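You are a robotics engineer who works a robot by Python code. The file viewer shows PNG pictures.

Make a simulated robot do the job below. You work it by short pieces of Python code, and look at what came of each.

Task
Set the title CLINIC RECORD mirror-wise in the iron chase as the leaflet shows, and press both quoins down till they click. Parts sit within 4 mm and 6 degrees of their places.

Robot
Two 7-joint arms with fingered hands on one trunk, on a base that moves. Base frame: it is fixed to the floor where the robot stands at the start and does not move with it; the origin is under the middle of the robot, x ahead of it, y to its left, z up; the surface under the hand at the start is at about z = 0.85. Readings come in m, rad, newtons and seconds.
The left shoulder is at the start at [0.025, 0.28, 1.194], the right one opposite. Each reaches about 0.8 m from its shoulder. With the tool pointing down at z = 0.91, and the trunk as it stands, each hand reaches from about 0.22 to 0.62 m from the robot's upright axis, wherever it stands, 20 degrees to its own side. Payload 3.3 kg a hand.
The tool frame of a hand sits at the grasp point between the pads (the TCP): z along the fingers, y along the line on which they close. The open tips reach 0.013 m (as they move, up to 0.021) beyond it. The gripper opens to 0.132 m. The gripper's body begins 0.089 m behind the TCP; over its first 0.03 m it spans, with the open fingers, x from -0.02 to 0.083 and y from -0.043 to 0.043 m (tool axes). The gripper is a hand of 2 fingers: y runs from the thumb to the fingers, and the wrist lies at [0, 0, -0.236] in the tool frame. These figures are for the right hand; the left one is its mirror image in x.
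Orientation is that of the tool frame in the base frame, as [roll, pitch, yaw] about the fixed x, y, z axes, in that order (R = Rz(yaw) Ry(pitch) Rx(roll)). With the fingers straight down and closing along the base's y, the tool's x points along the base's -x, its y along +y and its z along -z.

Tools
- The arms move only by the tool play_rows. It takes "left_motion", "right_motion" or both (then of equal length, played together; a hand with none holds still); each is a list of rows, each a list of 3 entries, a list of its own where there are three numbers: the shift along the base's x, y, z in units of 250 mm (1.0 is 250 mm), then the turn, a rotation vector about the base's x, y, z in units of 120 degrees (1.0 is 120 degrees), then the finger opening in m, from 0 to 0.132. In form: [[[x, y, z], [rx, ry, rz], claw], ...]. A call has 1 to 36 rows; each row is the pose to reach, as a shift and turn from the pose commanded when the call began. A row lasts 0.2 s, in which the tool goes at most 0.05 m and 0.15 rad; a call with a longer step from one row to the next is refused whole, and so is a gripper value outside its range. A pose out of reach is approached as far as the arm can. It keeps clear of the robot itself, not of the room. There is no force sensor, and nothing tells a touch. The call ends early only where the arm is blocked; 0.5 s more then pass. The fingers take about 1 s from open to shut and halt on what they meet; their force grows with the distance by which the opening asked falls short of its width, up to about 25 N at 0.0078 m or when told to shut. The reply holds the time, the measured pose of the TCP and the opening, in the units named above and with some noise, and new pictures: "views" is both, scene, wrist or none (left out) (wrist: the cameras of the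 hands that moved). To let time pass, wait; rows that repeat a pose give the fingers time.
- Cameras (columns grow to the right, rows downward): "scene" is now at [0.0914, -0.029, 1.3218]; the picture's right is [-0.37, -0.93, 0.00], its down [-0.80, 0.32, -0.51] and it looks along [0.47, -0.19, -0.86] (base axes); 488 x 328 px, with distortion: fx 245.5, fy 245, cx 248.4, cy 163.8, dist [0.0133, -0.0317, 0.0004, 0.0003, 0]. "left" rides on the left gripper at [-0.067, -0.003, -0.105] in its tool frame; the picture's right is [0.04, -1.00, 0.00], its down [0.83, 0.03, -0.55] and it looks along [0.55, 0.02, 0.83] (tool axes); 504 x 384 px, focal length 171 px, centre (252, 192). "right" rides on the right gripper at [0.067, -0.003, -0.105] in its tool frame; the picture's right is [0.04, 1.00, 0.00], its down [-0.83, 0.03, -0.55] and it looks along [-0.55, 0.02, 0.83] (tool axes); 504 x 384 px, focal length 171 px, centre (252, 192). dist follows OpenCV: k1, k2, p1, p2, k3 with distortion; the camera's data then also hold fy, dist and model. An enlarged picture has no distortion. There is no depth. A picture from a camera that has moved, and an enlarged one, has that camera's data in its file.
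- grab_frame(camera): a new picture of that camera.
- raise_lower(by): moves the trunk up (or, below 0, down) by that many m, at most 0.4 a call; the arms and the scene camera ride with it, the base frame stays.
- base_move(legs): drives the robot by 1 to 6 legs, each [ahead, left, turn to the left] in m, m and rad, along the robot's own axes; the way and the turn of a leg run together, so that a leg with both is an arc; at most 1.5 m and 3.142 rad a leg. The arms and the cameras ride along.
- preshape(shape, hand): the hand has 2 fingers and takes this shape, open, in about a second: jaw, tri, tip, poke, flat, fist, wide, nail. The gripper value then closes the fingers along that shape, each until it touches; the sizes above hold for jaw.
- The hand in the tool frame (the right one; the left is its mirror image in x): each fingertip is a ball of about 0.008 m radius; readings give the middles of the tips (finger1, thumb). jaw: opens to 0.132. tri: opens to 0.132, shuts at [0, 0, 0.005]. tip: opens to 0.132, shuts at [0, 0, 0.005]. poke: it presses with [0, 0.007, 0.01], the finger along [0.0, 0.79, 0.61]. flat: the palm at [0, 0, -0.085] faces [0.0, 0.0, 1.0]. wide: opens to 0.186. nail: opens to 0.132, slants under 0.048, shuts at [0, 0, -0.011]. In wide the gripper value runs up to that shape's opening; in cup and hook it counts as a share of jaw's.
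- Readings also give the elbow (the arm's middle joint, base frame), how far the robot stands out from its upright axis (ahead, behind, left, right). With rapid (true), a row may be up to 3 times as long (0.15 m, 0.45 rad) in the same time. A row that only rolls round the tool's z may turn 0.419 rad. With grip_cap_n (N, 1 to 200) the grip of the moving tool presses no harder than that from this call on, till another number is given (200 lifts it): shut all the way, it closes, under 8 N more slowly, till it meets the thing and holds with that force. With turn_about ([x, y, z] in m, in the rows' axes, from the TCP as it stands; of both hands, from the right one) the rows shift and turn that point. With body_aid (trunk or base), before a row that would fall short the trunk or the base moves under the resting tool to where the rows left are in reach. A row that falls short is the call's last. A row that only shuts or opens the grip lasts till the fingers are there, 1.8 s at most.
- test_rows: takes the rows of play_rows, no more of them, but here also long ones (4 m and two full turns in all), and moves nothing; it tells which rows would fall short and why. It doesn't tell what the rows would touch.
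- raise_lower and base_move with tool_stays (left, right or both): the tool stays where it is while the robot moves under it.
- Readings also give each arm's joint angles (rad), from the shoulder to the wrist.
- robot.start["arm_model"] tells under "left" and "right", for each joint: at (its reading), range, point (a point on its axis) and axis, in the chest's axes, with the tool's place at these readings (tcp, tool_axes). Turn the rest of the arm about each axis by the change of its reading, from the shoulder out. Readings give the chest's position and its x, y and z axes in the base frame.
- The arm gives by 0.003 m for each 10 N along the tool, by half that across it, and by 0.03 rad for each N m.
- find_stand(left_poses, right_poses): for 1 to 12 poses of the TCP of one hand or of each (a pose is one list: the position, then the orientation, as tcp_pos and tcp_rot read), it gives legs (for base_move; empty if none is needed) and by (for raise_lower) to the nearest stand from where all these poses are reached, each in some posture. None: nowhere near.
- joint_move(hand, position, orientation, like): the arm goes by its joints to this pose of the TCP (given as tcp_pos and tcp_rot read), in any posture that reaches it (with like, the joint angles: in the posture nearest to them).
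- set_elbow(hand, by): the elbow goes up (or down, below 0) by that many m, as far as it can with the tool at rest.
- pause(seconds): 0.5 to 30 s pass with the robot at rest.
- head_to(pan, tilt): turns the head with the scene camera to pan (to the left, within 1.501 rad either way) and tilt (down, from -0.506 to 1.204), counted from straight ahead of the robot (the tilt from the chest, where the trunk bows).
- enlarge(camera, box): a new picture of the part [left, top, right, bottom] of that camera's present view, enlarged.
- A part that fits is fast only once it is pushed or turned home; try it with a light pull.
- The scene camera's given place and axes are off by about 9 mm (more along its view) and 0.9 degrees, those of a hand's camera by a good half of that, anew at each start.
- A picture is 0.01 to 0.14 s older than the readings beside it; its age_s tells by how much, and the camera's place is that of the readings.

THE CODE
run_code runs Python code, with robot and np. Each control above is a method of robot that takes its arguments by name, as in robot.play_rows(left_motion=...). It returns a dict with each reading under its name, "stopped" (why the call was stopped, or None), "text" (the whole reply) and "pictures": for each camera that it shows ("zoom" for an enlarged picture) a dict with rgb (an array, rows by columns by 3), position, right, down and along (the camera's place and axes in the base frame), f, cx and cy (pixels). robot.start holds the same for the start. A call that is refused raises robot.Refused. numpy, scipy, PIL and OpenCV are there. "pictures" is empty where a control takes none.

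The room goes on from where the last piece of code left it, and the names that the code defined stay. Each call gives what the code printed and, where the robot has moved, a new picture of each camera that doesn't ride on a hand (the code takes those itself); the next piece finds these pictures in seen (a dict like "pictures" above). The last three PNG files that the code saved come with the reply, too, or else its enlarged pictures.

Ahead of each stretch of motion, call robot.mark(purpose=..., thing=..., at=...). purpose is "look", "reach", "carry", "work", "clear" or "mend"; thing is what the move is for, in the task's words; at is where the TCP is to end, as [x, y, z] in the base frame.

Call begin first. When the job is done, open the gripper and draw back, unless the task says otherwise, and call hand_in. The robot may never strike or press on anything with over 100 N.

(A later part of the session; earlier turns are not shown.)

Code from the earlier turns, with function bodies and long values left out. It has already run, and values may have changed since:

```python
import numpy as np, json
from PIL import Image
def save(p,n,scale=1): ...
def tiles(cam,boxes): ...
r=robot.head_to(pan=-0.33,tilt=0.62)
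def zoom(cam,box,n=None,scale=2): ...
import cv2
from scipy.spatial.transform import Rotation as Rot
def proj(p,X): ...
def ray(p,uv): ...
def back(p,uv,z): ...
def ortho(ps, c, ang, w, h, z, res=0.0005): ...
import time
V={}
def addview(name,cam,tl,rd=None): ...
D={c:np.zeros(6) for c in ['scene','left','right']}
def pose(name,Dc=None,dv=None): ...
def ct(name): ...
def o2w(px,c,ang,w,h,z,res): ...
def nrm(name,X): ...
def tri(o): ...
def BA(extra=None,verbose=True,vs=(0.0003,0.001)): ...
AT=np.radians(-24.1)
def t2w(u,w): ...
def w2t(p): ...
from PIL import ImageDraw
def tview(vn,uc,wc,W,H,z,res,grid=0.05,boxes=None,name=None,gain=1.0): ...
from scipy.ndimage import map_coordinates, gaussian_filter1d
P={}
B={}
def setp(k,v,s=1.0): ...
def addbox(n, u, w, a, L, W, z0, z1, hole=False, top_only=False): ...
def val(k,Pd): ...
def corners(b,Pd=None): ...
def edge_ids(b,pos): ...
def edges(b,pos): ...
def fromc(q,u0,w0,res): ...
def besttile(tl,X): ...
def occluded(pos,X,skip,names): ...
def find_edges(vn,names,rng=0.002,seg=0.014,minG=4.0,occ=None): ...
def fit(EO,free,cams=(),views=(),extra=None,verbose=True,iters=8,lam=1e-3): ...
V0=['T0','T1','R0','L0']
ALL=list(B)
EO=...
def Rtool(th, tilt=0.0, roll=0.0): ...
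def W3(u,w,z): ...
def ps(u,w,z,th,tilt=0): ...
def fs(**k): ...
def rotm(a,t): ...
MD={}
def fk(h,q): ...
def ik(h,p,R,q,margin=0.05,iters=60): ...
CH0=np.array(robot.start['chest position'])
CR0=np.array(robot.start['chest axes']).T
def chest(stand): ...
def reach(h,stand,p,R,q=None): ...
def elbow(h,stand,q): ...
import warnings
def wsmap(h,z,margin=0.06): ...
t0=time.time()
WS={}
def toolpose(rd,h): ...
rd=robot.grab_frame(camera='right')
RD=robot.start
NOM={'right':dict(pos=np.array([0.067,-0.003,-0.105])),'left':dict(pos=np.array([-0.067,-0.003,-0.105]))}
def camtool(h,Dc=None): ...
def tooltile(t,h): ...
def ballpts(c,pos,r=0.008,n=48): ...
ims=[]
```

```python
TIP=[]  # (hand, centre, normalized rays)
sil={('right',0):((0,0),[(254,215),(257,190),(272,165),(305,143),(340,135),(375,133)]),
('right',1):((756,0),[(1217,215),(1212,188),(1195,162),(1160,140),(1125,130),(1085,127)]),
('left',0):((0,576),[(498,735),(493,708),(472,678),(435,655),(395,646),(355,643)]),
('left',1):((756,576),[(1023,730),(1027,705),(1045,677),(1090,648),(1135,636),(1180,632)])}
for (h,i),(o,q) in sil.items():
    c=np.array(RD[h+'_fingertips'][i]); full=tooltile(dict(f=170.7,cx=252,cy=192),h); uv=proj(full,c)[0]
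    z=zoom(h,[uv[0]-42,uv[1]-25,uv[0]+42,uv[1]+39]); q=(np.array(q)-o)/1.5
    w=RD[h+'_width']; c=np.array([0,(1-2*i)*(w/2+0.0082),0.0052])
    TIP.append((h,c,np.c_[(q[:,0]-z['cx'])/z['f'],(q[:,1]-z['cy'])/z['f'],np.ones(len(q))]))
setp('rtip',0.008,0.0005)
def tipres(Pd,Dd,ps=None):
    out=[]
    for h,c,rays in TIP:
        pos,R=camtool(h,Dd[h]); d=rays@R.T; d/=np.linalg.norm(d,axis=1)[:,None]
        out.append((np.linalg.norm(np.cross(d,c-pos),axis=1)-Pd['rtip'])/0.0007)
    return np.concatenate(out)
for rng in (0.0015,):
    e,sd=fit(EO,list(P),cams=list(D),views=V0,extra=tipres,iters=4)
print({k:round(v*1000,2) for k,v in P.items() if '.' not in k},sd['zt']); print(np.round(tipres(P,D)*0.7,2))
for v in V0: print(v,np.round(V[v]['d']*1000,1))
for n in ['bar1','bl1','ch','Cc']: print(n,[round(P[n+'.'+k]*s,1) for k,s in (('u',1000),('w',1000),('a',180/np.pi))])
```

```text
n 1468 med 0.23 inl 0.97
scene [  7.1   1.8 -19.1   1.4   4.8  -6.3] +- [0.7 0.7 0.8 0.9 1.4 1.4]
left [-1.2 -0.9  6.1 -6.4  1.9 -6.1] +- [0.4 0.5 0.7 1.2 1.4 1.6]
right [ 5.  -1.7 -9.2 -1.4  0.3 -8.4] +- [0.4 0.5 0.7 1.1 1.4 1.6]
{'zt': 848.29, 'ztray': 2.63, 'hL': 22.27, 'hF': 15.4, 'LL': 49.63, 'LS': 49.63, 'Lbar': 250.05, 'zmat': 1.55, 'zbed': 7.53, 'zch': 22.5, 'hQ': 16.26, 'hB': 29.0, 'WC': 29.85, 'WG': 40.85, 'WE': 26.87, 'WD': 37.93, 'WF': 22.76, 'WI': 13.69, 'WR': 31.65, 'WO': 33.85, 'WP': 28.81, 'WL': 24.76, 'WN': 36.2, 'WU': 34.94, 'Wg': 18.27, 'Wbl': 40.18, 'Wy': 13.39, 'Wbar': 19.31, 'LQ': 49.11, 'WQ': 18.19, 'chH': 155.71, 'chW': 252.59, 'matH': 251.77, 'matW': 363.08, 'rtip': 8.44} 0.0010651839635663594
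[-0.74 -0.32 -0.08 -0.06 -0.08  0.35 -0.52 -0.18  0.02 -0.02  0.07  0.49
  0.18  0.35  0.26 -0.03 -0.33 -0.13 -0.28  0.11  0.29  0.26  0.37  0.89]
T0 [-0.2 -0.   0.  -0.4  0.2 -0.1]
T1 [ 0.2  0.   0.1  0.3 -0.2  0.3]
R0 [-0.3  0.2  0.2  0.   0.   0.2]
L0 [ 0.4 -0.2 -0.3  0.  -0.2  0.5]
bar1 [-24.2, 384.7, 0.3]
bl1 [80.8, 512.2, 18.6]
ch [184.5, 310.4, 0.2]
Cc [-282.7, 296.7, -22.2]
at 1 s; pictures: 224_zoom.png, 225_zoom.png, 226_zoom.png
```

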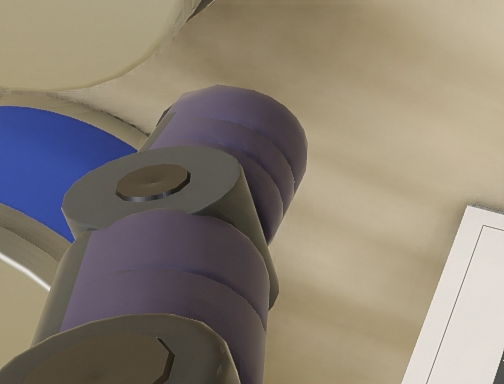

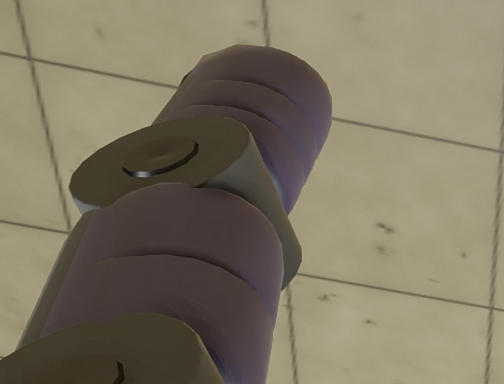

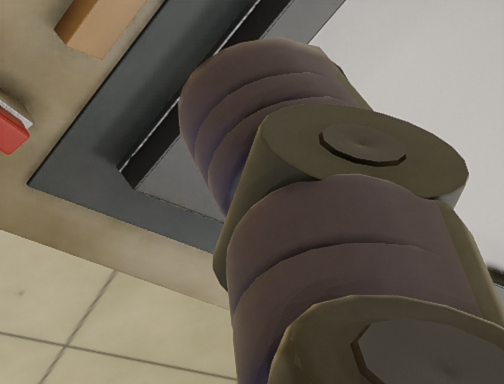

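```python
robot.mark(purpose='reach',thing='top bar of the chase',at=[0.388,-0.271,1.109])
RD=robot.raise_lower(by=0.08,tool_stays='both'); print(RD['text'])
s=robot.grab_frame(camera='scene')['pictures']['scene']; save(s,'a.png',2.5)
```

```text
clock: 3.1
left_tcp_pos: [0.3954, 0.1078, 1.1638]
left_tcp_rot: [3.14, -0.002, 3.141]
left_width: 0.1321
left_shape: jaw
left_fingertips: [[0.0004, 0.0741, 0.0056], [0.0, -0.0749, 0.0053]]
left_joint angles: [2.325, 0.058, -1.967, 1.436, -1.353, 0.778, -1.827]
left_elbow: [0.2408, 0.2719, 1.4608]
right_tcp_pos: [0.3873, -0.2712, 1.1109]
right_tcp_rot: [-3.141, -0.004, 3.141]
right_width: 0.1318
right_shape: jaw
right_fingertips: [[0.0, 0.0735, 0.0051], [0.0007, -0.0736, 0.005]]
right_joint angles: [2.313, 0.548, -2.114, 1.812, -1.307, 0.562, 1.169]
right_elbow: [0.2256, -0.4107, 1.4367]
trunk travel left (down, up): [-0.555, 0.206]
robot x, y, heading: [0.0002, -0.0003, -0.005]
stands out: [0.486, 0.28, 0.342, 0.484]
chest position: [0.0073, -0.0009, 1.2738]
chest axes: [[0.9999, 0.0, -0.0136], [0.0, 1.0, 0.0009], [0.0136, -0.0009, 0.9999]]
head pan, tilt: [-0.33, 0.618]
at 3 s; pictures: scene, a.png
```

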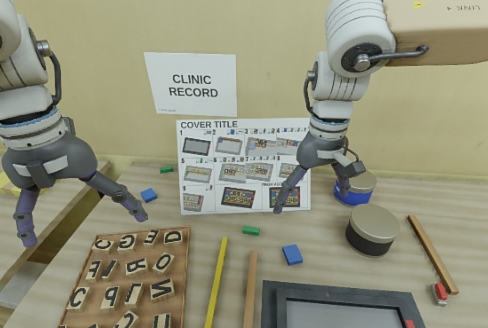

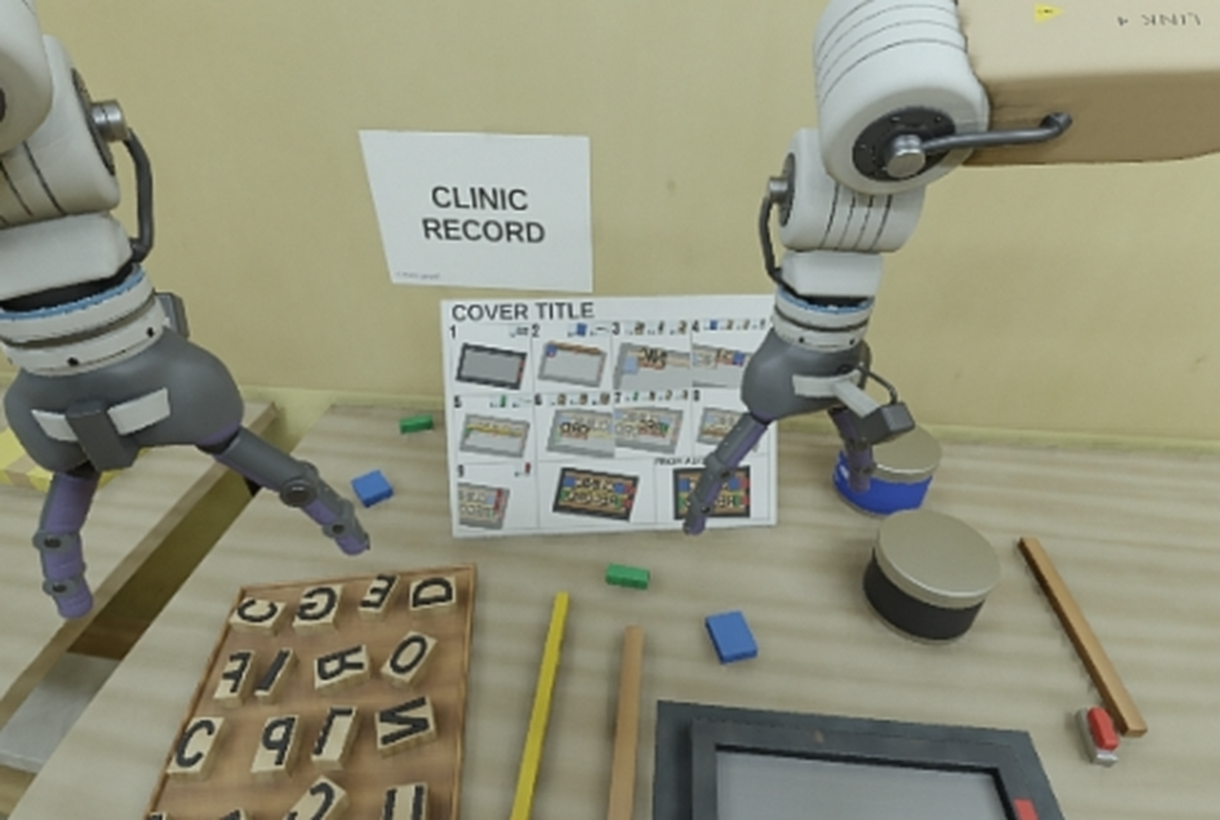

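```python
TH={'right':114.1,'left':114.1}; TILT={'right':0.,'left':0.}; GR={'right':0.132,'left':0.132}
def curpose(h):
    t=robot.grab_frame(camera=h)['pictures'][h]; R=np.stack([t['right'],t['down'],t['along']],1); U,_,Vt=np.linalg.svd(R); R=U@Vt@NOM[h]['R'].T
    return t['position']-R@NOM[h]['pos'],R
def describe(p,R):
    y=R[:,1]; th=np.degrees(np.arctan2(y[1],y[0])-AT)%360; e=Rot.from_matrix(Rtool(np.radians(th)).T@R).as_rotvec()
    return 'u %.1f w %.1f z %.1f th %.2f roll %.2f tilt %.2f'%(*(w2t(p)*1000),p[2]*1000,th,*np.degrees(e[:2]))
def plan(h,wps,wmax=0.14,win=1.6,cur=None,fixrot=True):
    # wps: (u,w,z,th,tilt,grip,speed m/row); None keeps the value before
    p0,R0=cur or curpose(h); y=R0[:,1]; th=np.degrees(np.arctan2(y[1],y[0])-AT); th+=360*round((TH[h]-th)/360)
    err=Rot.from_matrix(Rtool(np.radians(th),np.radians(TILT[h])).T@R0).as_rotvec()
    S=[np.r_[w2t(p0),p0[2],th,TILT[h],GR[h]]]; T=[0.]
    for wp in wps:
        s=np.array([S[-1][i] if wp[i] is None else wp[i] for i in range(6)],float); d=s-S[-1]
        T.append(T[-1]+max(np.linalg.norm(d[:3])/wp[6],np.radians(np.hypot(d[3],d[4]))/wmax,abs(d[5])/0.02,wp[7] if len(wp)>7 else 0.3)); S.append(s)
    S=np.array(S); n=int(np.ceil(T[-1]+win-1e-6)); rows=[]; prev=np.zeros(3)
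    for k in range(1,n+1):
        t=k/n*(T[-1]+win); tt=t-np.linspace(0,win,21)
        s=np.array([np.interp(tt,T,S[:,i]).mean() for i in range(6)]); a=min(1,k/max(1,min(n,6))) if fixrot else 0
        R=Rtool(np.radians(s[3]),np.radians(s[4]))@Rot.from_rotvec((1-a)*err).as_matrix()
        rv=Rot.from_matrix(R@R0.T).as_rotvec(); an=np.linalg.norm(rv)
        if an>1e-6: rv=min([rv*(an+2*np.pi*j)/an for j in (-1,0,1)],key=lambda v:np.linalg.norm(v-prev))
        prev=rv
        rows.append([[float(v) for v in (W3(*s[:3])-p0)/0.25],[float(v) for v in rv/np.radians(120)],float(np.clip(s[5],0,0.132))])
    return rows,S[-1]
def test(h,wps,**k):
    rows,s=plan(h,wps,**k); r=robot.test_rows(**{h+'_motion':rows}); print(len(rows),'rows:',r['text']); return r
def go(h,wps,cap=None,**k):
    global RD
    rows,s=plan(h,wps,**k); kw={} if cap is None else dict(grip_cap_n=cap)
    RD=robot.play_rows(**{h+'_motion':rows},**kw); TH[h],TILT[h],GR[h]=s[3],s[4],s[5]
    p,R=curpose(h)
    print(len(rows),'rows; stopped:',RD['stopped'],'| aim',np.round(s[:3]*1000,1),round(s[3],2),'| at',describe(p,R),'| width',RD[h+'_width'])
    print('  read',describe(*toolpose(RD,h)),'q',RD[h+'_joint angles'],'tips',RD[h+'_fingertips'])
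    if RD['stopped']: print(RD['text'])
    return RD
def mark(purpose,thing,u,w,z): robot.mark(purpose=purpose,thing=thing,at=[round(float(v),4) for v in W3(u,w,z)])
def bp(n): return P[n+'.u'],P[n+'.w'],np.degrees(P[n+'.a'])
print(describe(*curpose('right')),'|',describe(*toolpose(RD,'right')))
print(describe(*curpose('left')),'|',describe(*toolpose(RD,'left')))
u,w,a=bp('bar1')
wps=[(u,w,0.95,a+90,0,0.045,0.04),(u,w,0.912,None,0,None,0.025)]
test('right',wps)
```

```text
u 90.0 w 466.1 z 1109.1 th 113.98 roll -0.02 tilt 0.31 | u 89.4 w 464.3 z 1110.9 th 114.07 roll 0.03 tilt 0.23
u -262.0 w 314.5 z 1164.0 th 114.08 roll -0.07 tilt 0.03 | u -259.9 w 316.9 z 1163.8 th 114.07 roll -0.09 tilt 0.11
9 rows: every row is in reach
right fingertips at the last pose, as now bent (base frame): [[0.388, -0.065, 0.911], [0.329, -0.2, 0.911]]
at 3 s; pictures: scene
```

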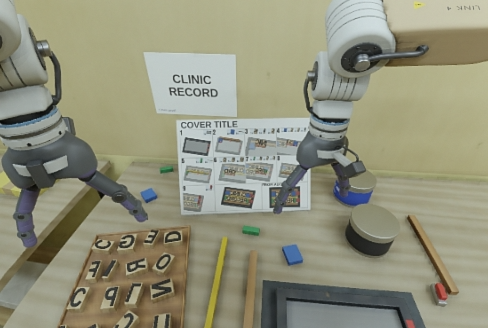

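```python
NV=[0]
def snap(cam,ymax=None,name=None):
    if cam=='scene': bx=[[x,y,x+122,y+82] for y in range(0,247,61) for x in np.linspace(0,366,6).round().astype(int).tolist()]
    else: bx=[[x,y,x+126,y+96] for y in (0,64,128,192,256) for x in (0,76,152,189,226,302,378)]
    NV[0]+=1; name=name or '%s%d'%(cam[0].upper(),NV[0]); addview(name,cam,tiles(cam,bx)); V[name]['rd']=RD; return name
s2=snap('scene'); print(s2)
mark('reach','top bar',u,w,0.866)
go('right',wps)
v=snap('right'); print(v)
save(robot.grab_frame(camera='right')['pictures']['right'],'a.png',2)
tview(v,0.0,0.45,0.4,0.36,0.8637,0.0003,boxes=ALL,name='b.png')
```

```text
S1
9 rows; stopped: None | aim [-24.2 384.7 912. ] 90.34 | at u -25.0 w 382.2 z 914.7 th 90.33 roll 0.11 tilt -0.12 | width 0.0434
  read u -24.8 w 381.2 z 915.2 th 90.52 roll 0.15 tilt -0.29 q [1.777, 0.168, -2.087, 1.773, -1.065, 0.089, 1.991] tips [[-0.0003, 0.0305, 0.0056], [-0.0003, -0.0303, 0.0047]]
R2
at 6 s; pictures: scene, a.png, b.png
```

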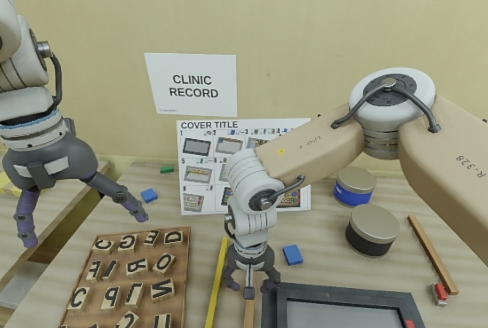

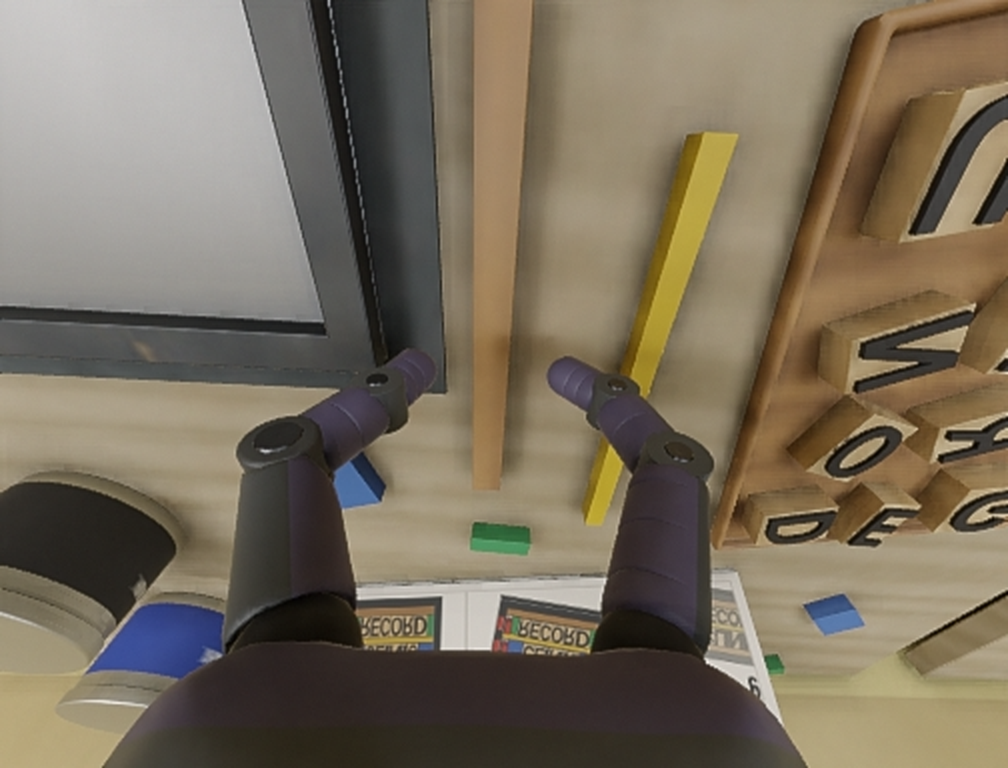

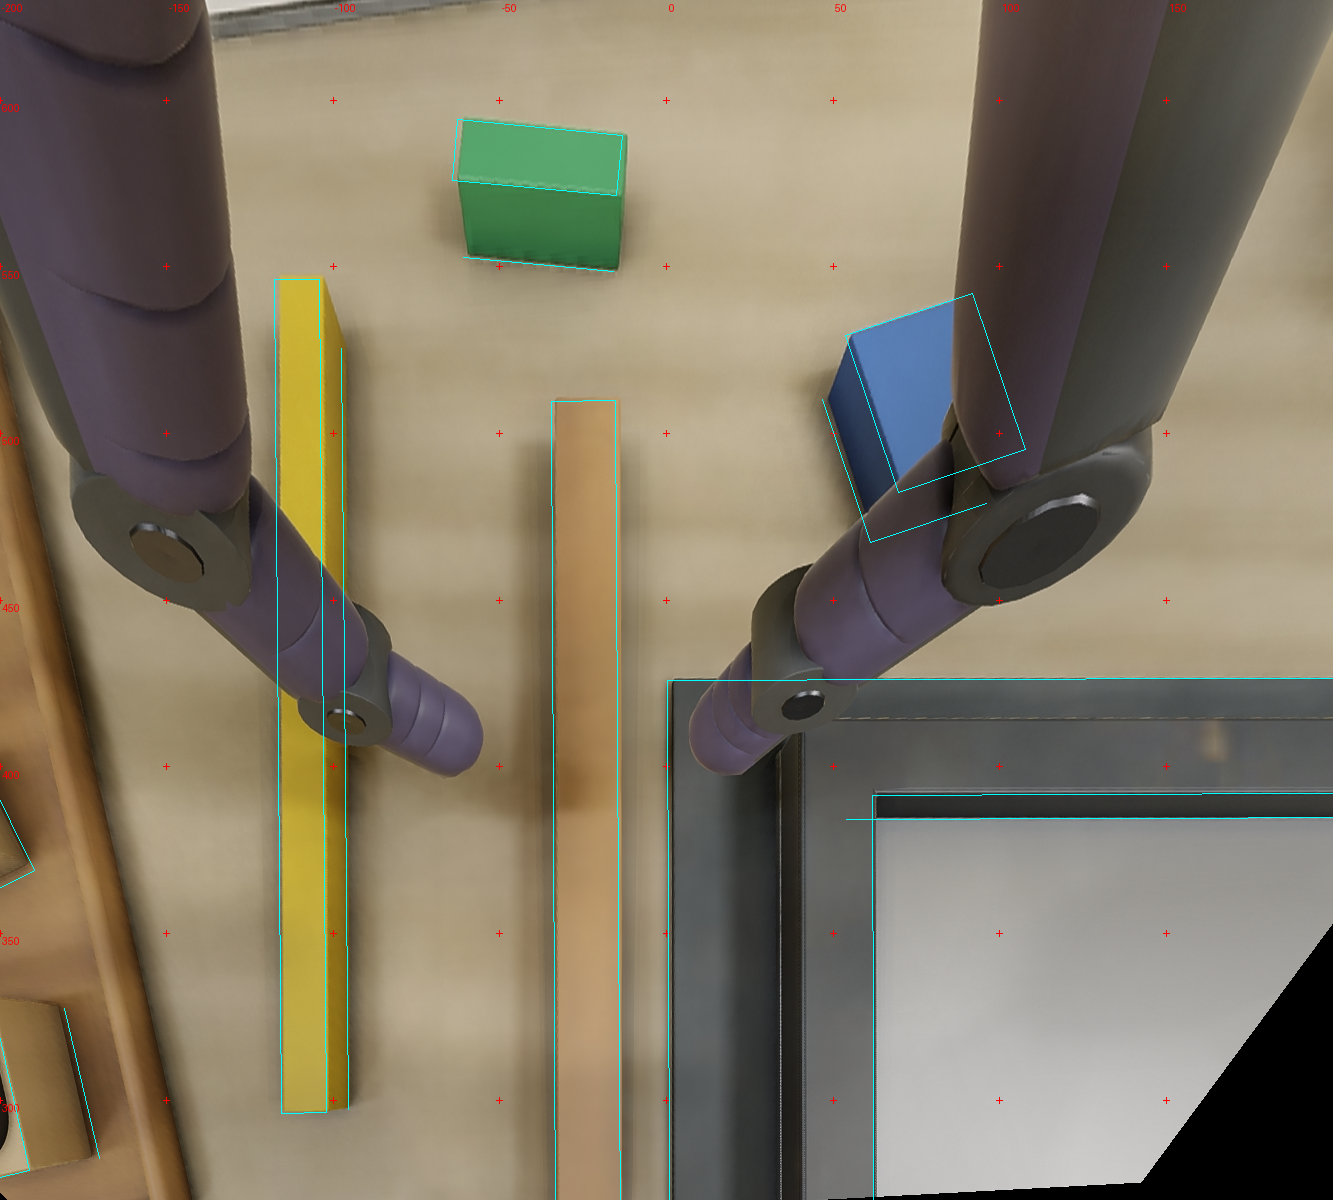

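```python
def tiprays(vn,show=None):
    v=V[vn]; h=v['cam']; rd=v['rd']; w=rd[h+'_width']; out=[]
    tl=[tooltile(t,h) for t in v['tiles']]
    for i in range(2):
        c=np.array([0,(1-2*i)*(w/2+0.0082),0.0052]); bt=besttile(tl,ballpts(c,tl[0]['position'],0.011))
        if bt is None: continue
        t=bt[1]; uc,dep=proj(t,c); rp=0.0082*t['f']/np.linalg.norm(c-t['position']); inward=np.sign(proj(t,c*[1,0,1])[0][0]-uc[0]); pts=[]
        im=cv2.GaussianBlur(t['rgb'].astype(np.float32),(0,0),0.8)
        for an in np.radians(np.arange(-10,101,10)):
            d=np.array([inward*np.cos(an),-np.sin(an)]); ss=np.arange(0.6*rp,1.5*rp,0.25); G=uc+ss[:,None]*d
            pr=cv2.remap(im,G[None,:,0].astype(np.float32),G[None,:,1].astype(np.float32),cv2.INTER_LINEAR)[0]
            g=np.linalg.norm(gaussian_filter1d(pr,3,axis=0,order=1),axis=1); pts.append(G[np.argmax(g)])
        q=np.array(pts); out.append((h,c,np.c_[(q[:,0]-t['cx'])/t['f'],(q[:,1]-t['cy'])/t['f'],np.ones(len(q))]))
    return out
def tipres(Pd,Dd,ps=None):
    out=[]
    for h,c,rays in TIP:
        pos,R=camtool(h,Dd[h]); d=rays@R.T; d/=np.linalg.norm(d,axis=1)[:,None]
        out.append((np.linalg.norm(np.cross(d,c-pos),axis=1)-Pd['rtip'])/(0.0003*np.sqrt(len(d))))
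    return np.concatenate(out)
tr=tiprays('R2')
for h,c,rays in tr:
    pos,R=camtool(h); d=rays@R.T; d/=np.linalg.norm(d,axis=1)[:,None]; print(np.round(np.linalg.norm(np.cross(d,c-pos),axis=1)*1000,1))
full=tooltile(dict(f=170.7,cx=252,cy=192),'right')
def onx(uv,x):
    d=ray(full,np.array(uv)/2); return np.round(full['position']+d*(x-full['position'][0])/d[0],4)
print('w43',[onx(q,x) for q,x in (((377,380),.0095),((617,384),.0095),((277,436),.012),((678,450),.012))])
print('w132',[onx(q,x) for q,x in (((273,376),.0095),((697,395),.0095),((260,441),.012),((714,461),.012))])
```

```text
[7.5 7.6 7.7 7.8 7.8 8.  8.1 8.2 8.1 8.3 8.8 8.9]
[10.9 10.7 10.8 11.3  7.9  7.5  7.6  7.7  7.9  8.2  8.3  9.1]
w43 [array([ 0.0095, -0.0379, -0.0165]), array([ 0.0095,  0.044 , -0.0125]), array([ 0.012 , -0.053 , -0.0475]), array([ 0.012 ,  0.0501, -0.0469])]
w132 [array([ 0.0095, -0.0719, -0.0168]), array([ 0.0095,  0.0701, -0.0172]), array([ 0.012 , -0.056 , -0.0495]), array([ 0.012 ,  0.0579, -0.0503])]
at 6 s; pictures: none, as the robot has not moved
```

```python
def fingerhide(vn,xy,extra=0.001):
    v=V[vn]; h=v['cam']
    if h=='scene': return False
    if xy[1]>0.70: return True
    w=v['rd'][h+'_width']; pos,R=camtool(h); d=R@np.array([xy[0],xy[1],1.]); d/=np.linalg.norm(d); f=(w-0.043)/0.089
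    ch=[(w/2+0.0082,0.005,0.0088),(0.041+0.03*f,-0.0155,0.0125),(0.052+0.005*f,-0.048,0.016),(0.027,-0.085,0.016)]
    for s in (1,-1):
        for (y0,z0,r0),(y1,z1,r1) in zip(ch[:-1],ch[1:]):
            t=np.linspace(0,1,9); C=np.c_[0*t,s*(y0+(y1-y0)*t),z0+(z1-z0)*t]
            if (np.linalg.norm(np.cross(d,C-pos),axis=1)<r0+(r1-r0)*t+extra).any(): return True
    return False
def fe(vn,names,rng=0.002,seg=0.012,**k):
    return [o for o in find_edges(vn,names,rng,seg,**k) if not fingerhide(vn,o[4:6])]
def addtips(vn):
    for h,c,rays in tiprays(vn):
        pos,R=camtool(h); d=rays@R.T; d/=np.linalg.norm(d,axis=1)[:,None]; r=np.linalg.norm(np.cross(d,c-pos),axis=1)
        ok=(np.abs(r-0.008)<0.001); ok[-2:]=False
        if ok.sum()>=5: TIP.append((h,c,rays[ok]))
addtips('R2')
EV={v:[o for o in EO if o[0]==v] for v in V0}
for rng in (0.002,0.001):
    for v in ('R2','S1'): EV[v]=fe(v,ALL,rng)
    e,sd=fit(sum(EV.values(),[]),list(P),cams=list(D),views=list(EV),extra=tipres,iters=3)
print({k:round(v*1000,2) for k,v in P.items() if '.' not in k},sd['zt']); print(np.round(tipres(P,D)*0.7,1))
for v in EV: print(v,np.round(V[v]['d']*1000,1))
for n in ['bar1','bl1','ch','Cc']: print(n,[round(P[n+'.'+k]*s,1) for k,s in (('u',1000),('w',1000),('a',180/np.pi))])
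tview('R2',0.0,0.45,0.4,0.36,0.8637,0.0003,boxes=ALL,name='b.png')
```

```text
n 2009 med 0.25 inl 0.96
scene [  7.2   1.1 -19.1   1.3   5.   -5.9] +- [0.6 0.6 0.7 0.8 1.3 1.2]
left [-0.9 -0.6  5.8 -6.5  1.3 -5.7] +- [0.4 0.5 0.7 1.2 1.3 1.5]
right [ 5.  -1.8 -9.7 -2.3  0.3 -8.6] +- [0.3 0.4 0.7 0.8 1.1 1.4]
n 2006 med 0.24 inl 0.97
scene [  7.2   1.2 -19.1   1.4   5.   -5.8] +- [0.6 0.6 0.7 0.8 1.3 1.2]
left [-0.9 -0.6  5.8 -6.4  1.3 -5.7] +- [0.4 0.5 0.7 1.2 1.3 1.5]
right [ 5.  -1.8 -9.7 -2.2  0.4 -8.7] +- [0.3 0.4 0.7 0.8 1.1 1.4]
{'zt': 849.26, 'ztray': 3.57, 'hL': 21.34, 'hF': 15.32, 'LL': 49.54, 'LS': 49.68, 'Lbar': 249.89, 'zmat': 1.61, 'zbed': 7.47, 'zch': 22.46, 'hQ': 16.03, 'hB': 29.0, 'WC': 29.83, 'WG': 40.74, 'WE': 26.8, 'WD': 38.07, 'WF': 22.7, 'WI': 13.74, 'WR': 31.61, 'WO': 33.82, 'WP': 28.76, 'WL': 25.18, 'WN': 36.18, 'WU': 34.97, 'Wg': 18.31, 'Wbl': 40.14, 'Wy': 13.38, 'Wbar': 19.32, 'LQ': 49.02, 'WQ': 17.96, 'chH': 155.53, 'chW': 252.26, 'matH': 251.42, 'matW': 362.42, 'rtip': 8.13} 0.000870118184024861
[-0.7 -0.3  0.   0.2  0.2  0.7 -0.4 -0.   0.2  0.2  0.4  0.8  0.5  0.6
  0.4  0.1 -0.3 -0.1 -0.3 -0.   0.1  0.1  0.3  1.  -0.6 -0.5 -0.4 -0.3
 -0.3 -0.2 -0.1  0.  -0.   0.2 -0.3 -0.6 -0.5 -0.4 -0.2  0.1]
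T0 [-0.4 -0.   0.1 -0.3  0.2 -0.1]
T1 [ 0.1 -0.1 -0.1  0.2 -0.1  0.2]
R0 [-0.1  0.   0.3  0.2  0.7 -0.7]
L0 [ 0.3 -0.5 -0.4 -0.3 -0.2  0.6]
R2 [-0.2  0.5 -0.1 -0.3 -0.4  1. ]
S1 [ 0.2  0.1  0.2 -0.1 -0.1  0.1]
bar1 [-23.9, 384.9, 0.3]
bl1 [81.0, 512.0, 18.5]
ch [184.4, 310.4, 0.2]
Cc [-282.1, 296.9, -22.3]
at 6 s; pictures: b.png
```

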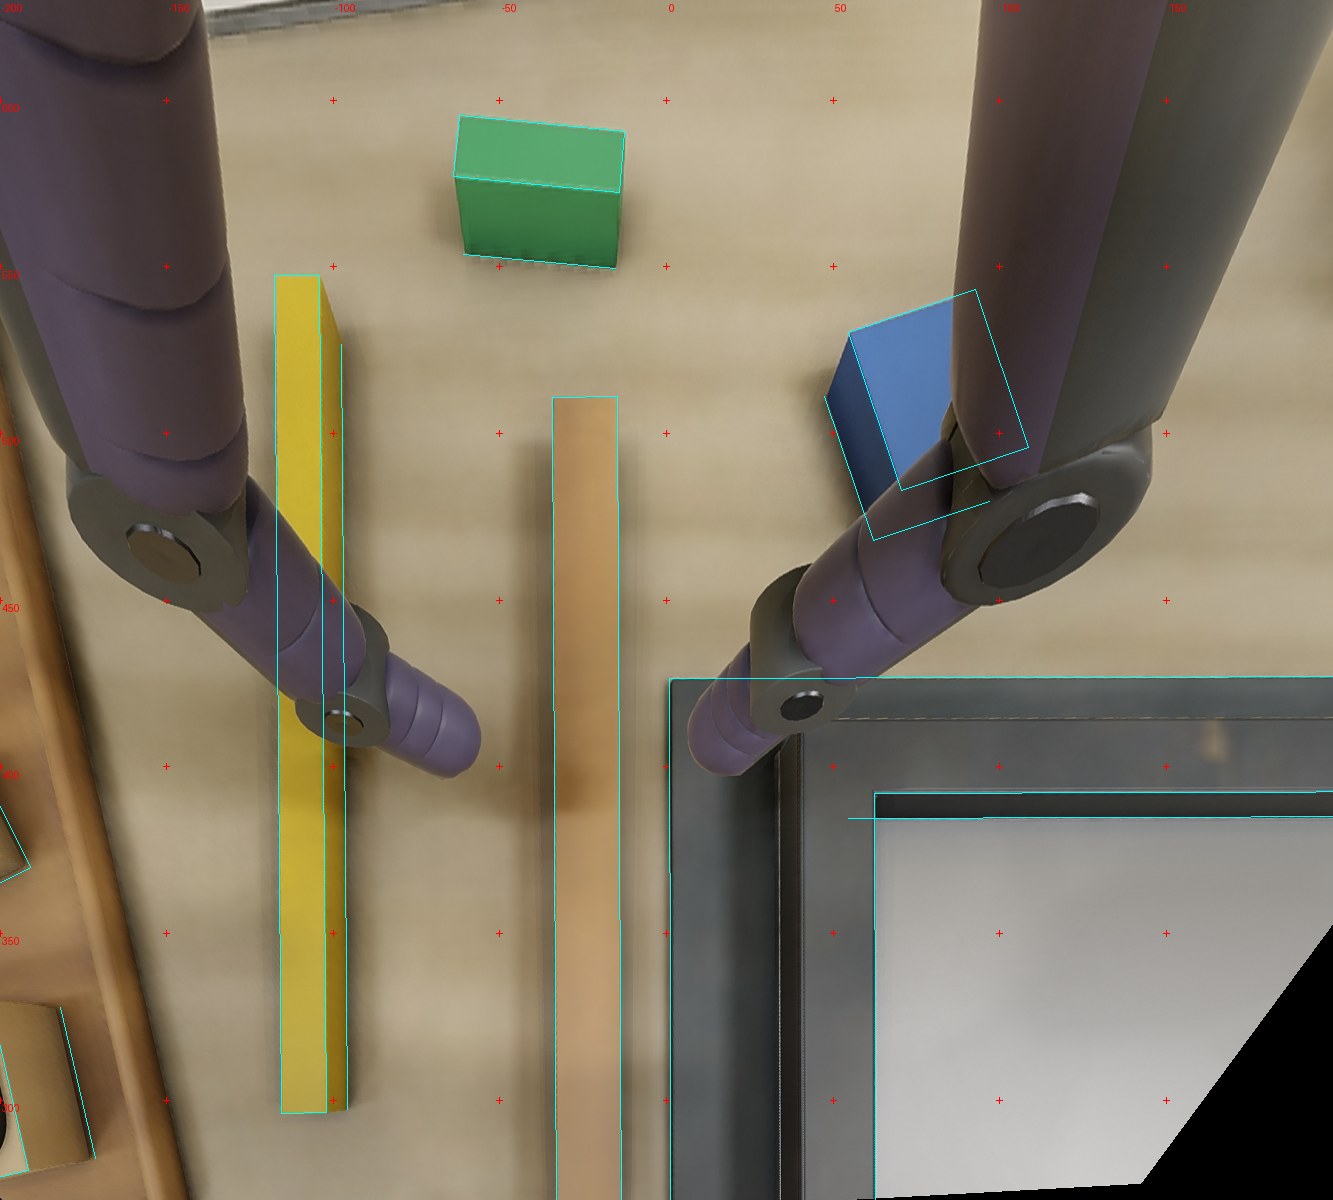

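```python
def vtool(vn):
    pos,R=pose(vn); cp,cR=camtool(V[vn]['cam']); Rt=R@cR.T
    return pos-Rt@cp,Rt
def top(n): return val(B[n]['z1'],P)
print(describe(*vtool('R2')))
u,w,a=bp('bar1'); z=top('bar1')+0.0025
go('right',[(u,w,z+0.012,a+90,0,0.032,0.02),(u,w,z,None,0,0.03,0.008),(None,None,None,None,0,None,0.01,1.2),(None,None,None,None,0,0.011,0.01,2.5),(None,None,None,None,0,None,0.01,1)],cur=vtool('R2'),cap=20)
v=snap('right'); print(v)
save(robot.grab_frame(camera='right')['pictures']['right'],'a.png',2)
zoom('right',[189,140,315,236],'b.png',2)
```

```text
u -25.5 w 381.9 z 914.7 th 90.39 roll 0.12 tilt -0.15
10 rows; stopped: None | aim [-23.9 384.9 867.1] 90.29 | at u -23.6 w 385.6 z 868.2 th 90.35 roll 0.11 tilt -0.03 | width 0.0111
  read u -23.8 w 384.6 z 868.0 th 90.52 roll 0.15 tilt -0.17 q [1.66, 0.147, -2.142, 1.676, -1.011, 0.014, 1.925] tips [[-0.0001, 0.0107, 0.0034], [0.0, -0.0145, 0.0036]]
R3
at 9 s; pictures: scene, a.png, b.png
```

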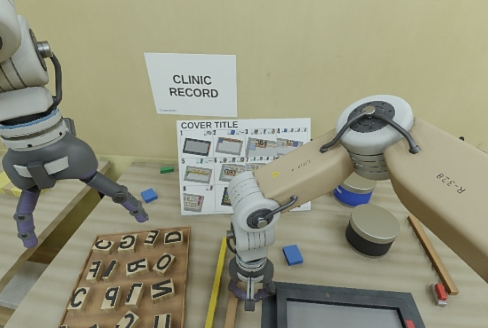

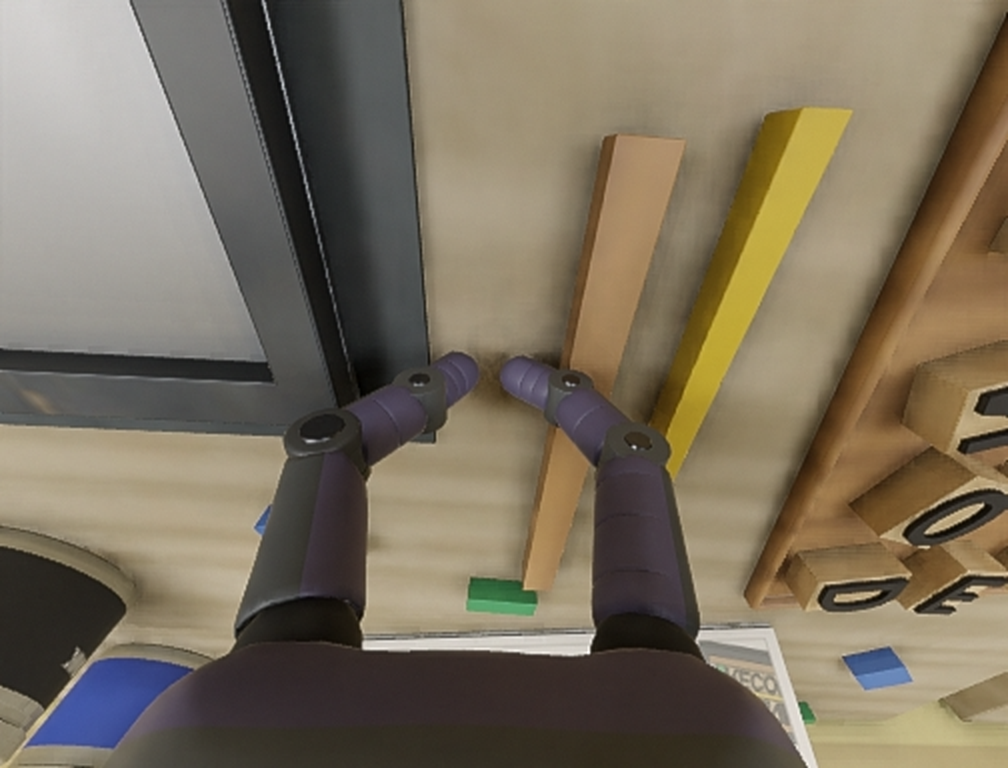

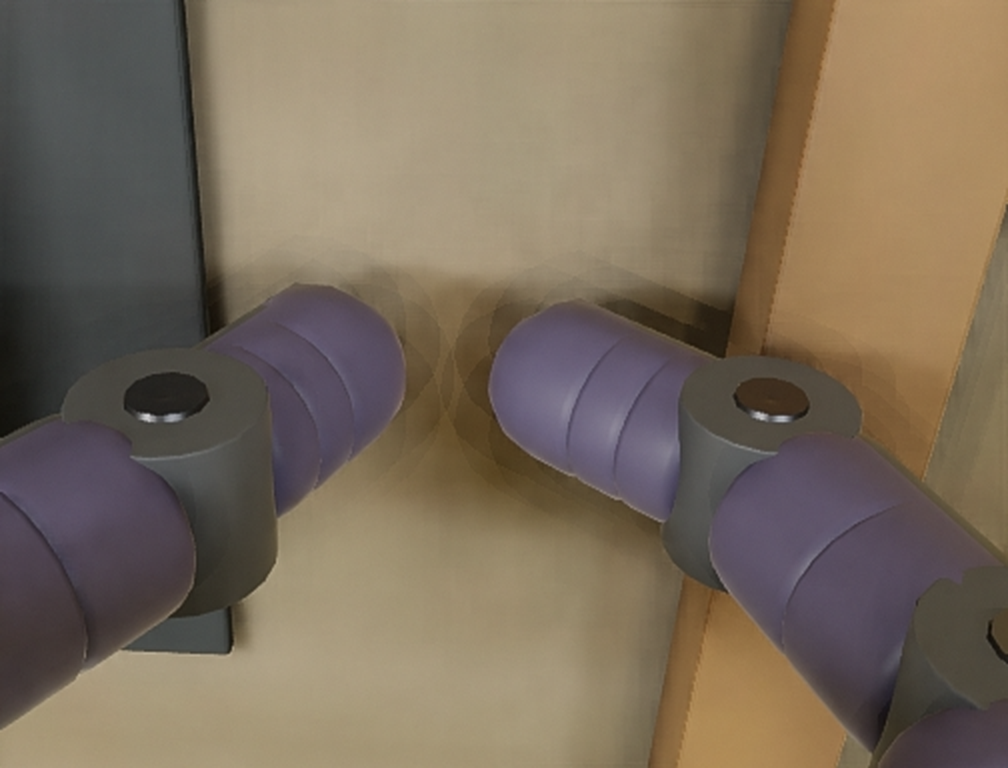

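```python
print(RD['text'])
s=snap('scene')
tview('R3',-0.03,0.45,0.3,0.36,0.8646,0.0003,boxes=ALL,name='a.png')
tview(s,-0.03,0.47,0.3,0.3,0.8646,0.0003,boxes=ALL,name='b.png')
zoom('scene',[205,265,287,320],'c.png',2.5)
```

```text
clock: 9.0
left_tcp_pos: [0.3954, 0.1082, 1.1643]
left_tcp_rot: [3.14, -0.002, 3.141]
left_width: 0.1321
left_shape: jaw
left_fingertips: [[0.0004, 0.0741, 0.0056], [0.0, -0.0749, 0.0053]]
left_joint angles: [2.323, 0.059, -1.963, 1.442, -1.351, 0.775, -1.822]
left_elbow: [0.2448, 0.2693, 1.4655]
right_tcp_pos: [0.3608, -0.1353, 0.868]
right_tcp_rot: [-3.139, 0.003, 2.73]
right_width: 0.0111
right_shape: jaw
right_fingertips: [[-0.0001, 0.0107, 0.0034], [0.0, -0.0145, 0.0036]]
right_joint angles: [1.66, 0.147, -2.142, 1.676, -1.011, 0.014, 1.925]
right_elbow: [0.3145, -0.2988, 1.2822]
right joints allow a turn about the tool's z of: [1.222, -5.061]
trunk travel left (down, up): [-0.555, 0.206]
robot x, y, heading: [0.0002, -0.0003, -0.005]
stands out: [0.486, 0.28, 0.343, 0.363]
chest position: [0.006, -0.0005, 1.2744]
chest axes: [[0.9999, 0.0, -0.0137], [0.0, 1.0, 0.0002], [0.0137, -0.0002, 0.9999]]
head pan, tilt: [-0.33, 0.618]
at 9 s; pictures: a.png, b.png, c.png
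```

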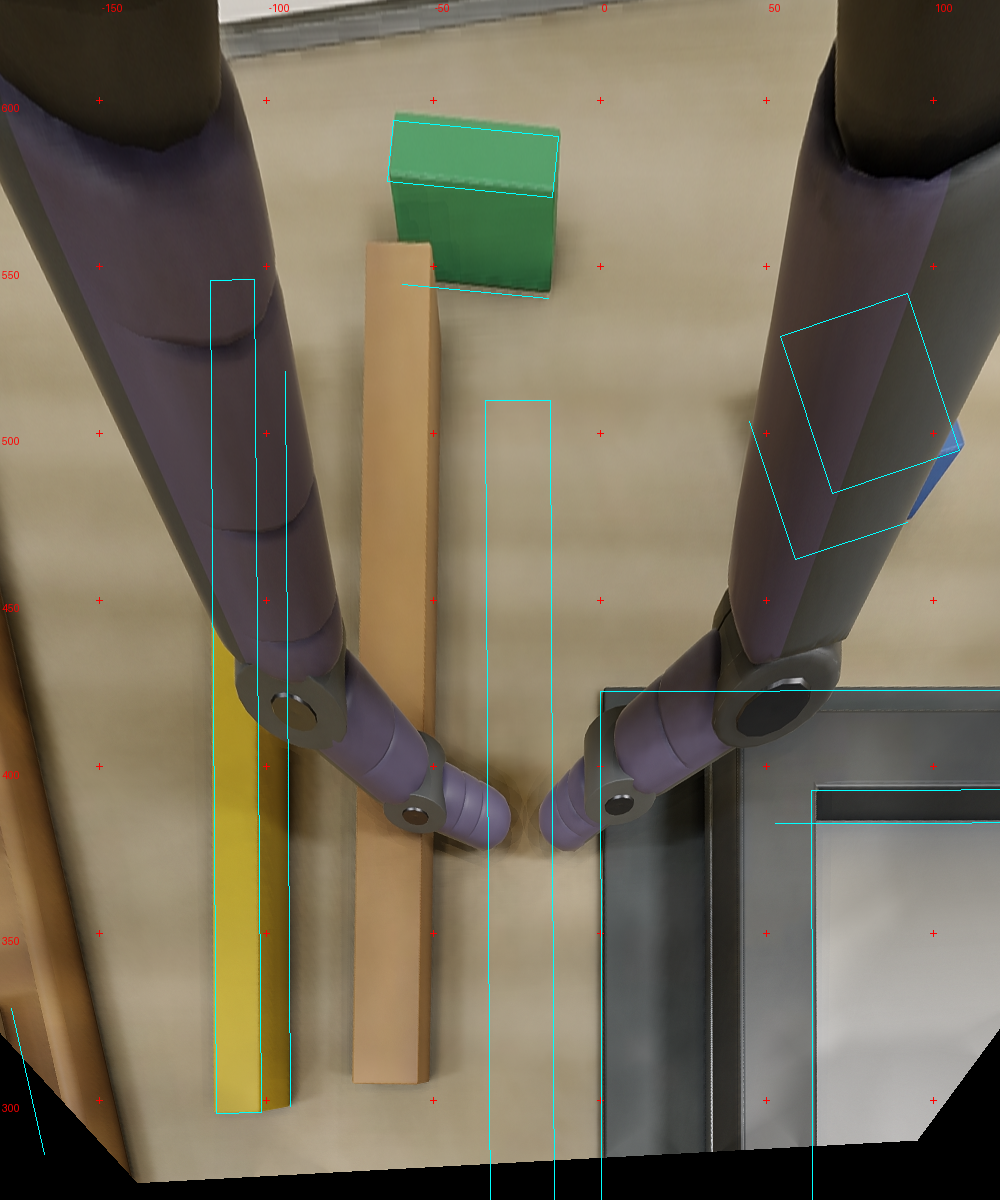

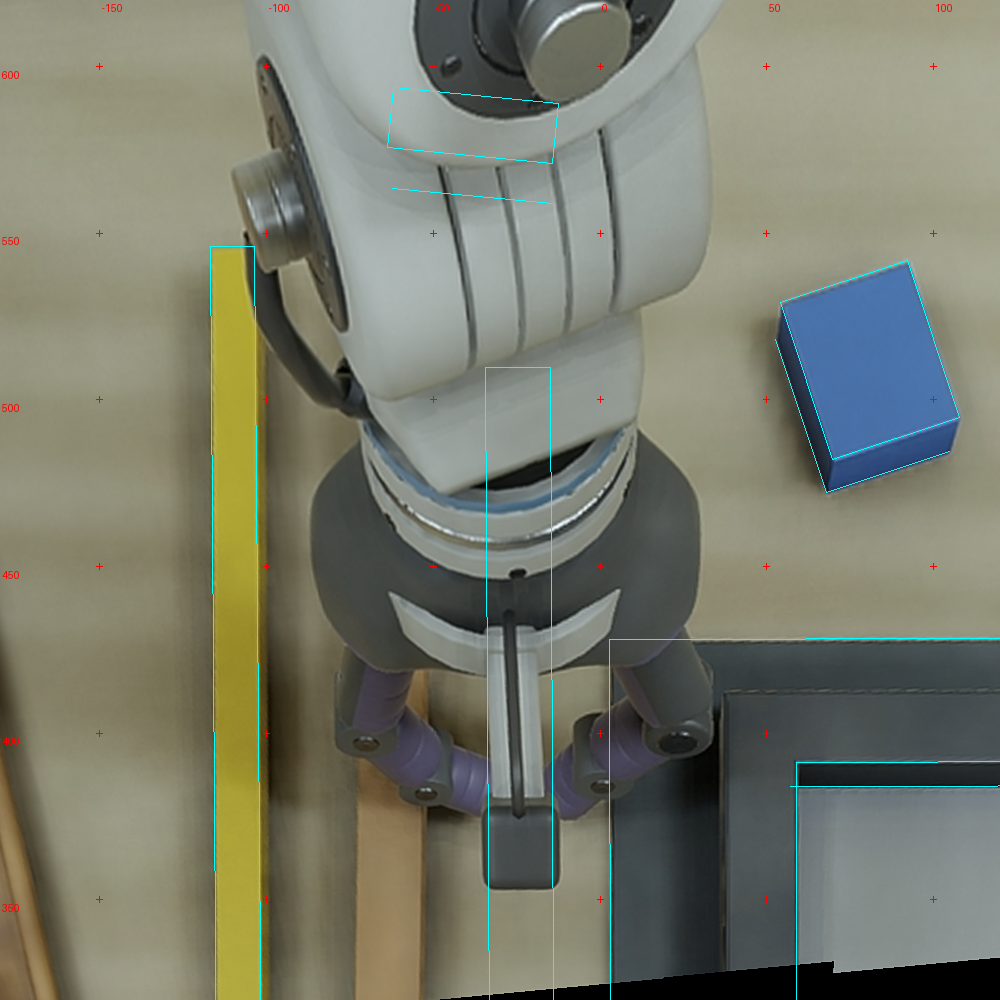

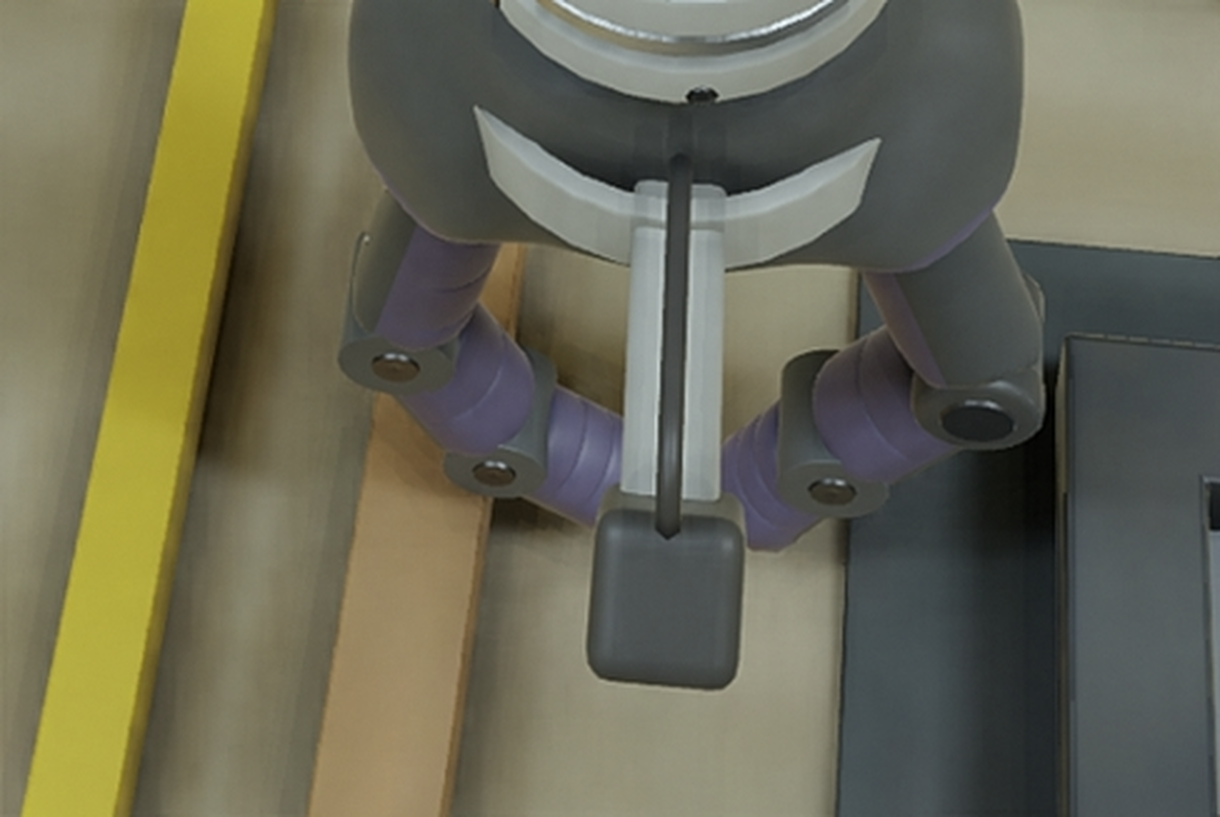

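```python
def setpose(n,u,w,a):
    setp(n+'.u',u);setp(n+'.w',w);setp(n+'.a',np.radians(a))
def pk(names): return [n+'.'+k for n in names for k in 'uwa']
def show(names):
    for n in names: print(' ',n,[round(P[n+'.'+k]*s,2) for k,s in (('u',1000),('w',1000),('a',180/np.pi))])
def locate(vn,free,fixed,rngs=(0.003,0.0015,0.001),occ=None,sig=(0.001,0.002),freep=()):
    V[vn]['sig']=[sig[0]]*3+[sig[1]]*3
    for rng in rngs:
        E=fe(vn,list(free)+list(fixed),rng,occ=occ)
        e,sd=fit(E,pk(free)+list(freep),views=[vn],iters=3,verbose=False)
    print(vn,'n',len(E),'med',round(np.median(np.abs(e)),2),'inl',round(np.mean(np.abs(e)<2),2),'dv',np.round(V[vn]['d']*1000,1),{n:int(sum(1 for o,x in zip(E,e) if o[1]==n and abs(x)<2)) for n in list(free)+list(fixed)})
    show(free); print('  tool',describe(*vtool(vn))) if V[vn]['cam']!='scene' else None
    return E
setpose('bar1',-0.0625,0.431,-1.0)
E3=locate('R3',['bar1','g1'],['yel','ch','mat','D','O','N','E'])
tview('R3',-0.03,0.45,0.3,0.36,0.8646,0.0003,boxes=ALL,name='a.png')
full=tooltile(dict(f=170.7,cx=252,cy=192),'right')
print('w11',[onx(q,x) for q,x in (((420,379),.0095),((571,380),.0095),((322,428),.012),((638,440),.012))])
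zoom('scene',[215,272,277,313],'c.png',2)
```

```text
R3 n 84 med 0.56 inl 0.95 dv [-0.4  0.4 -1.4 -0.7 -1.2  0.5] {'bar1': 16, 'g1': 13, 'yel': 5, 'ch': 5, 'mat': 3, 'D': 14, 'O': 10, 'N': 7, 'E': 7}
  bar1 [-62.54, 429.81, -0.86]
  g1 [-37.59, 581.81, -95.28]
  tool u -23.8 w 385.2 z 867.0 th 90.38 roll 0.11 tilt -0.11
w11 [array([ 0.0095, -0.024 , -0.0148]), array([ 0.0095,  0.0282, -0.0112]), array([ 0.012 , -0.0435, -0.044 ]), array([ 0.012 ,  0.0408, -0.0437])]
at 9 s; pictures: a.png, c.png
```

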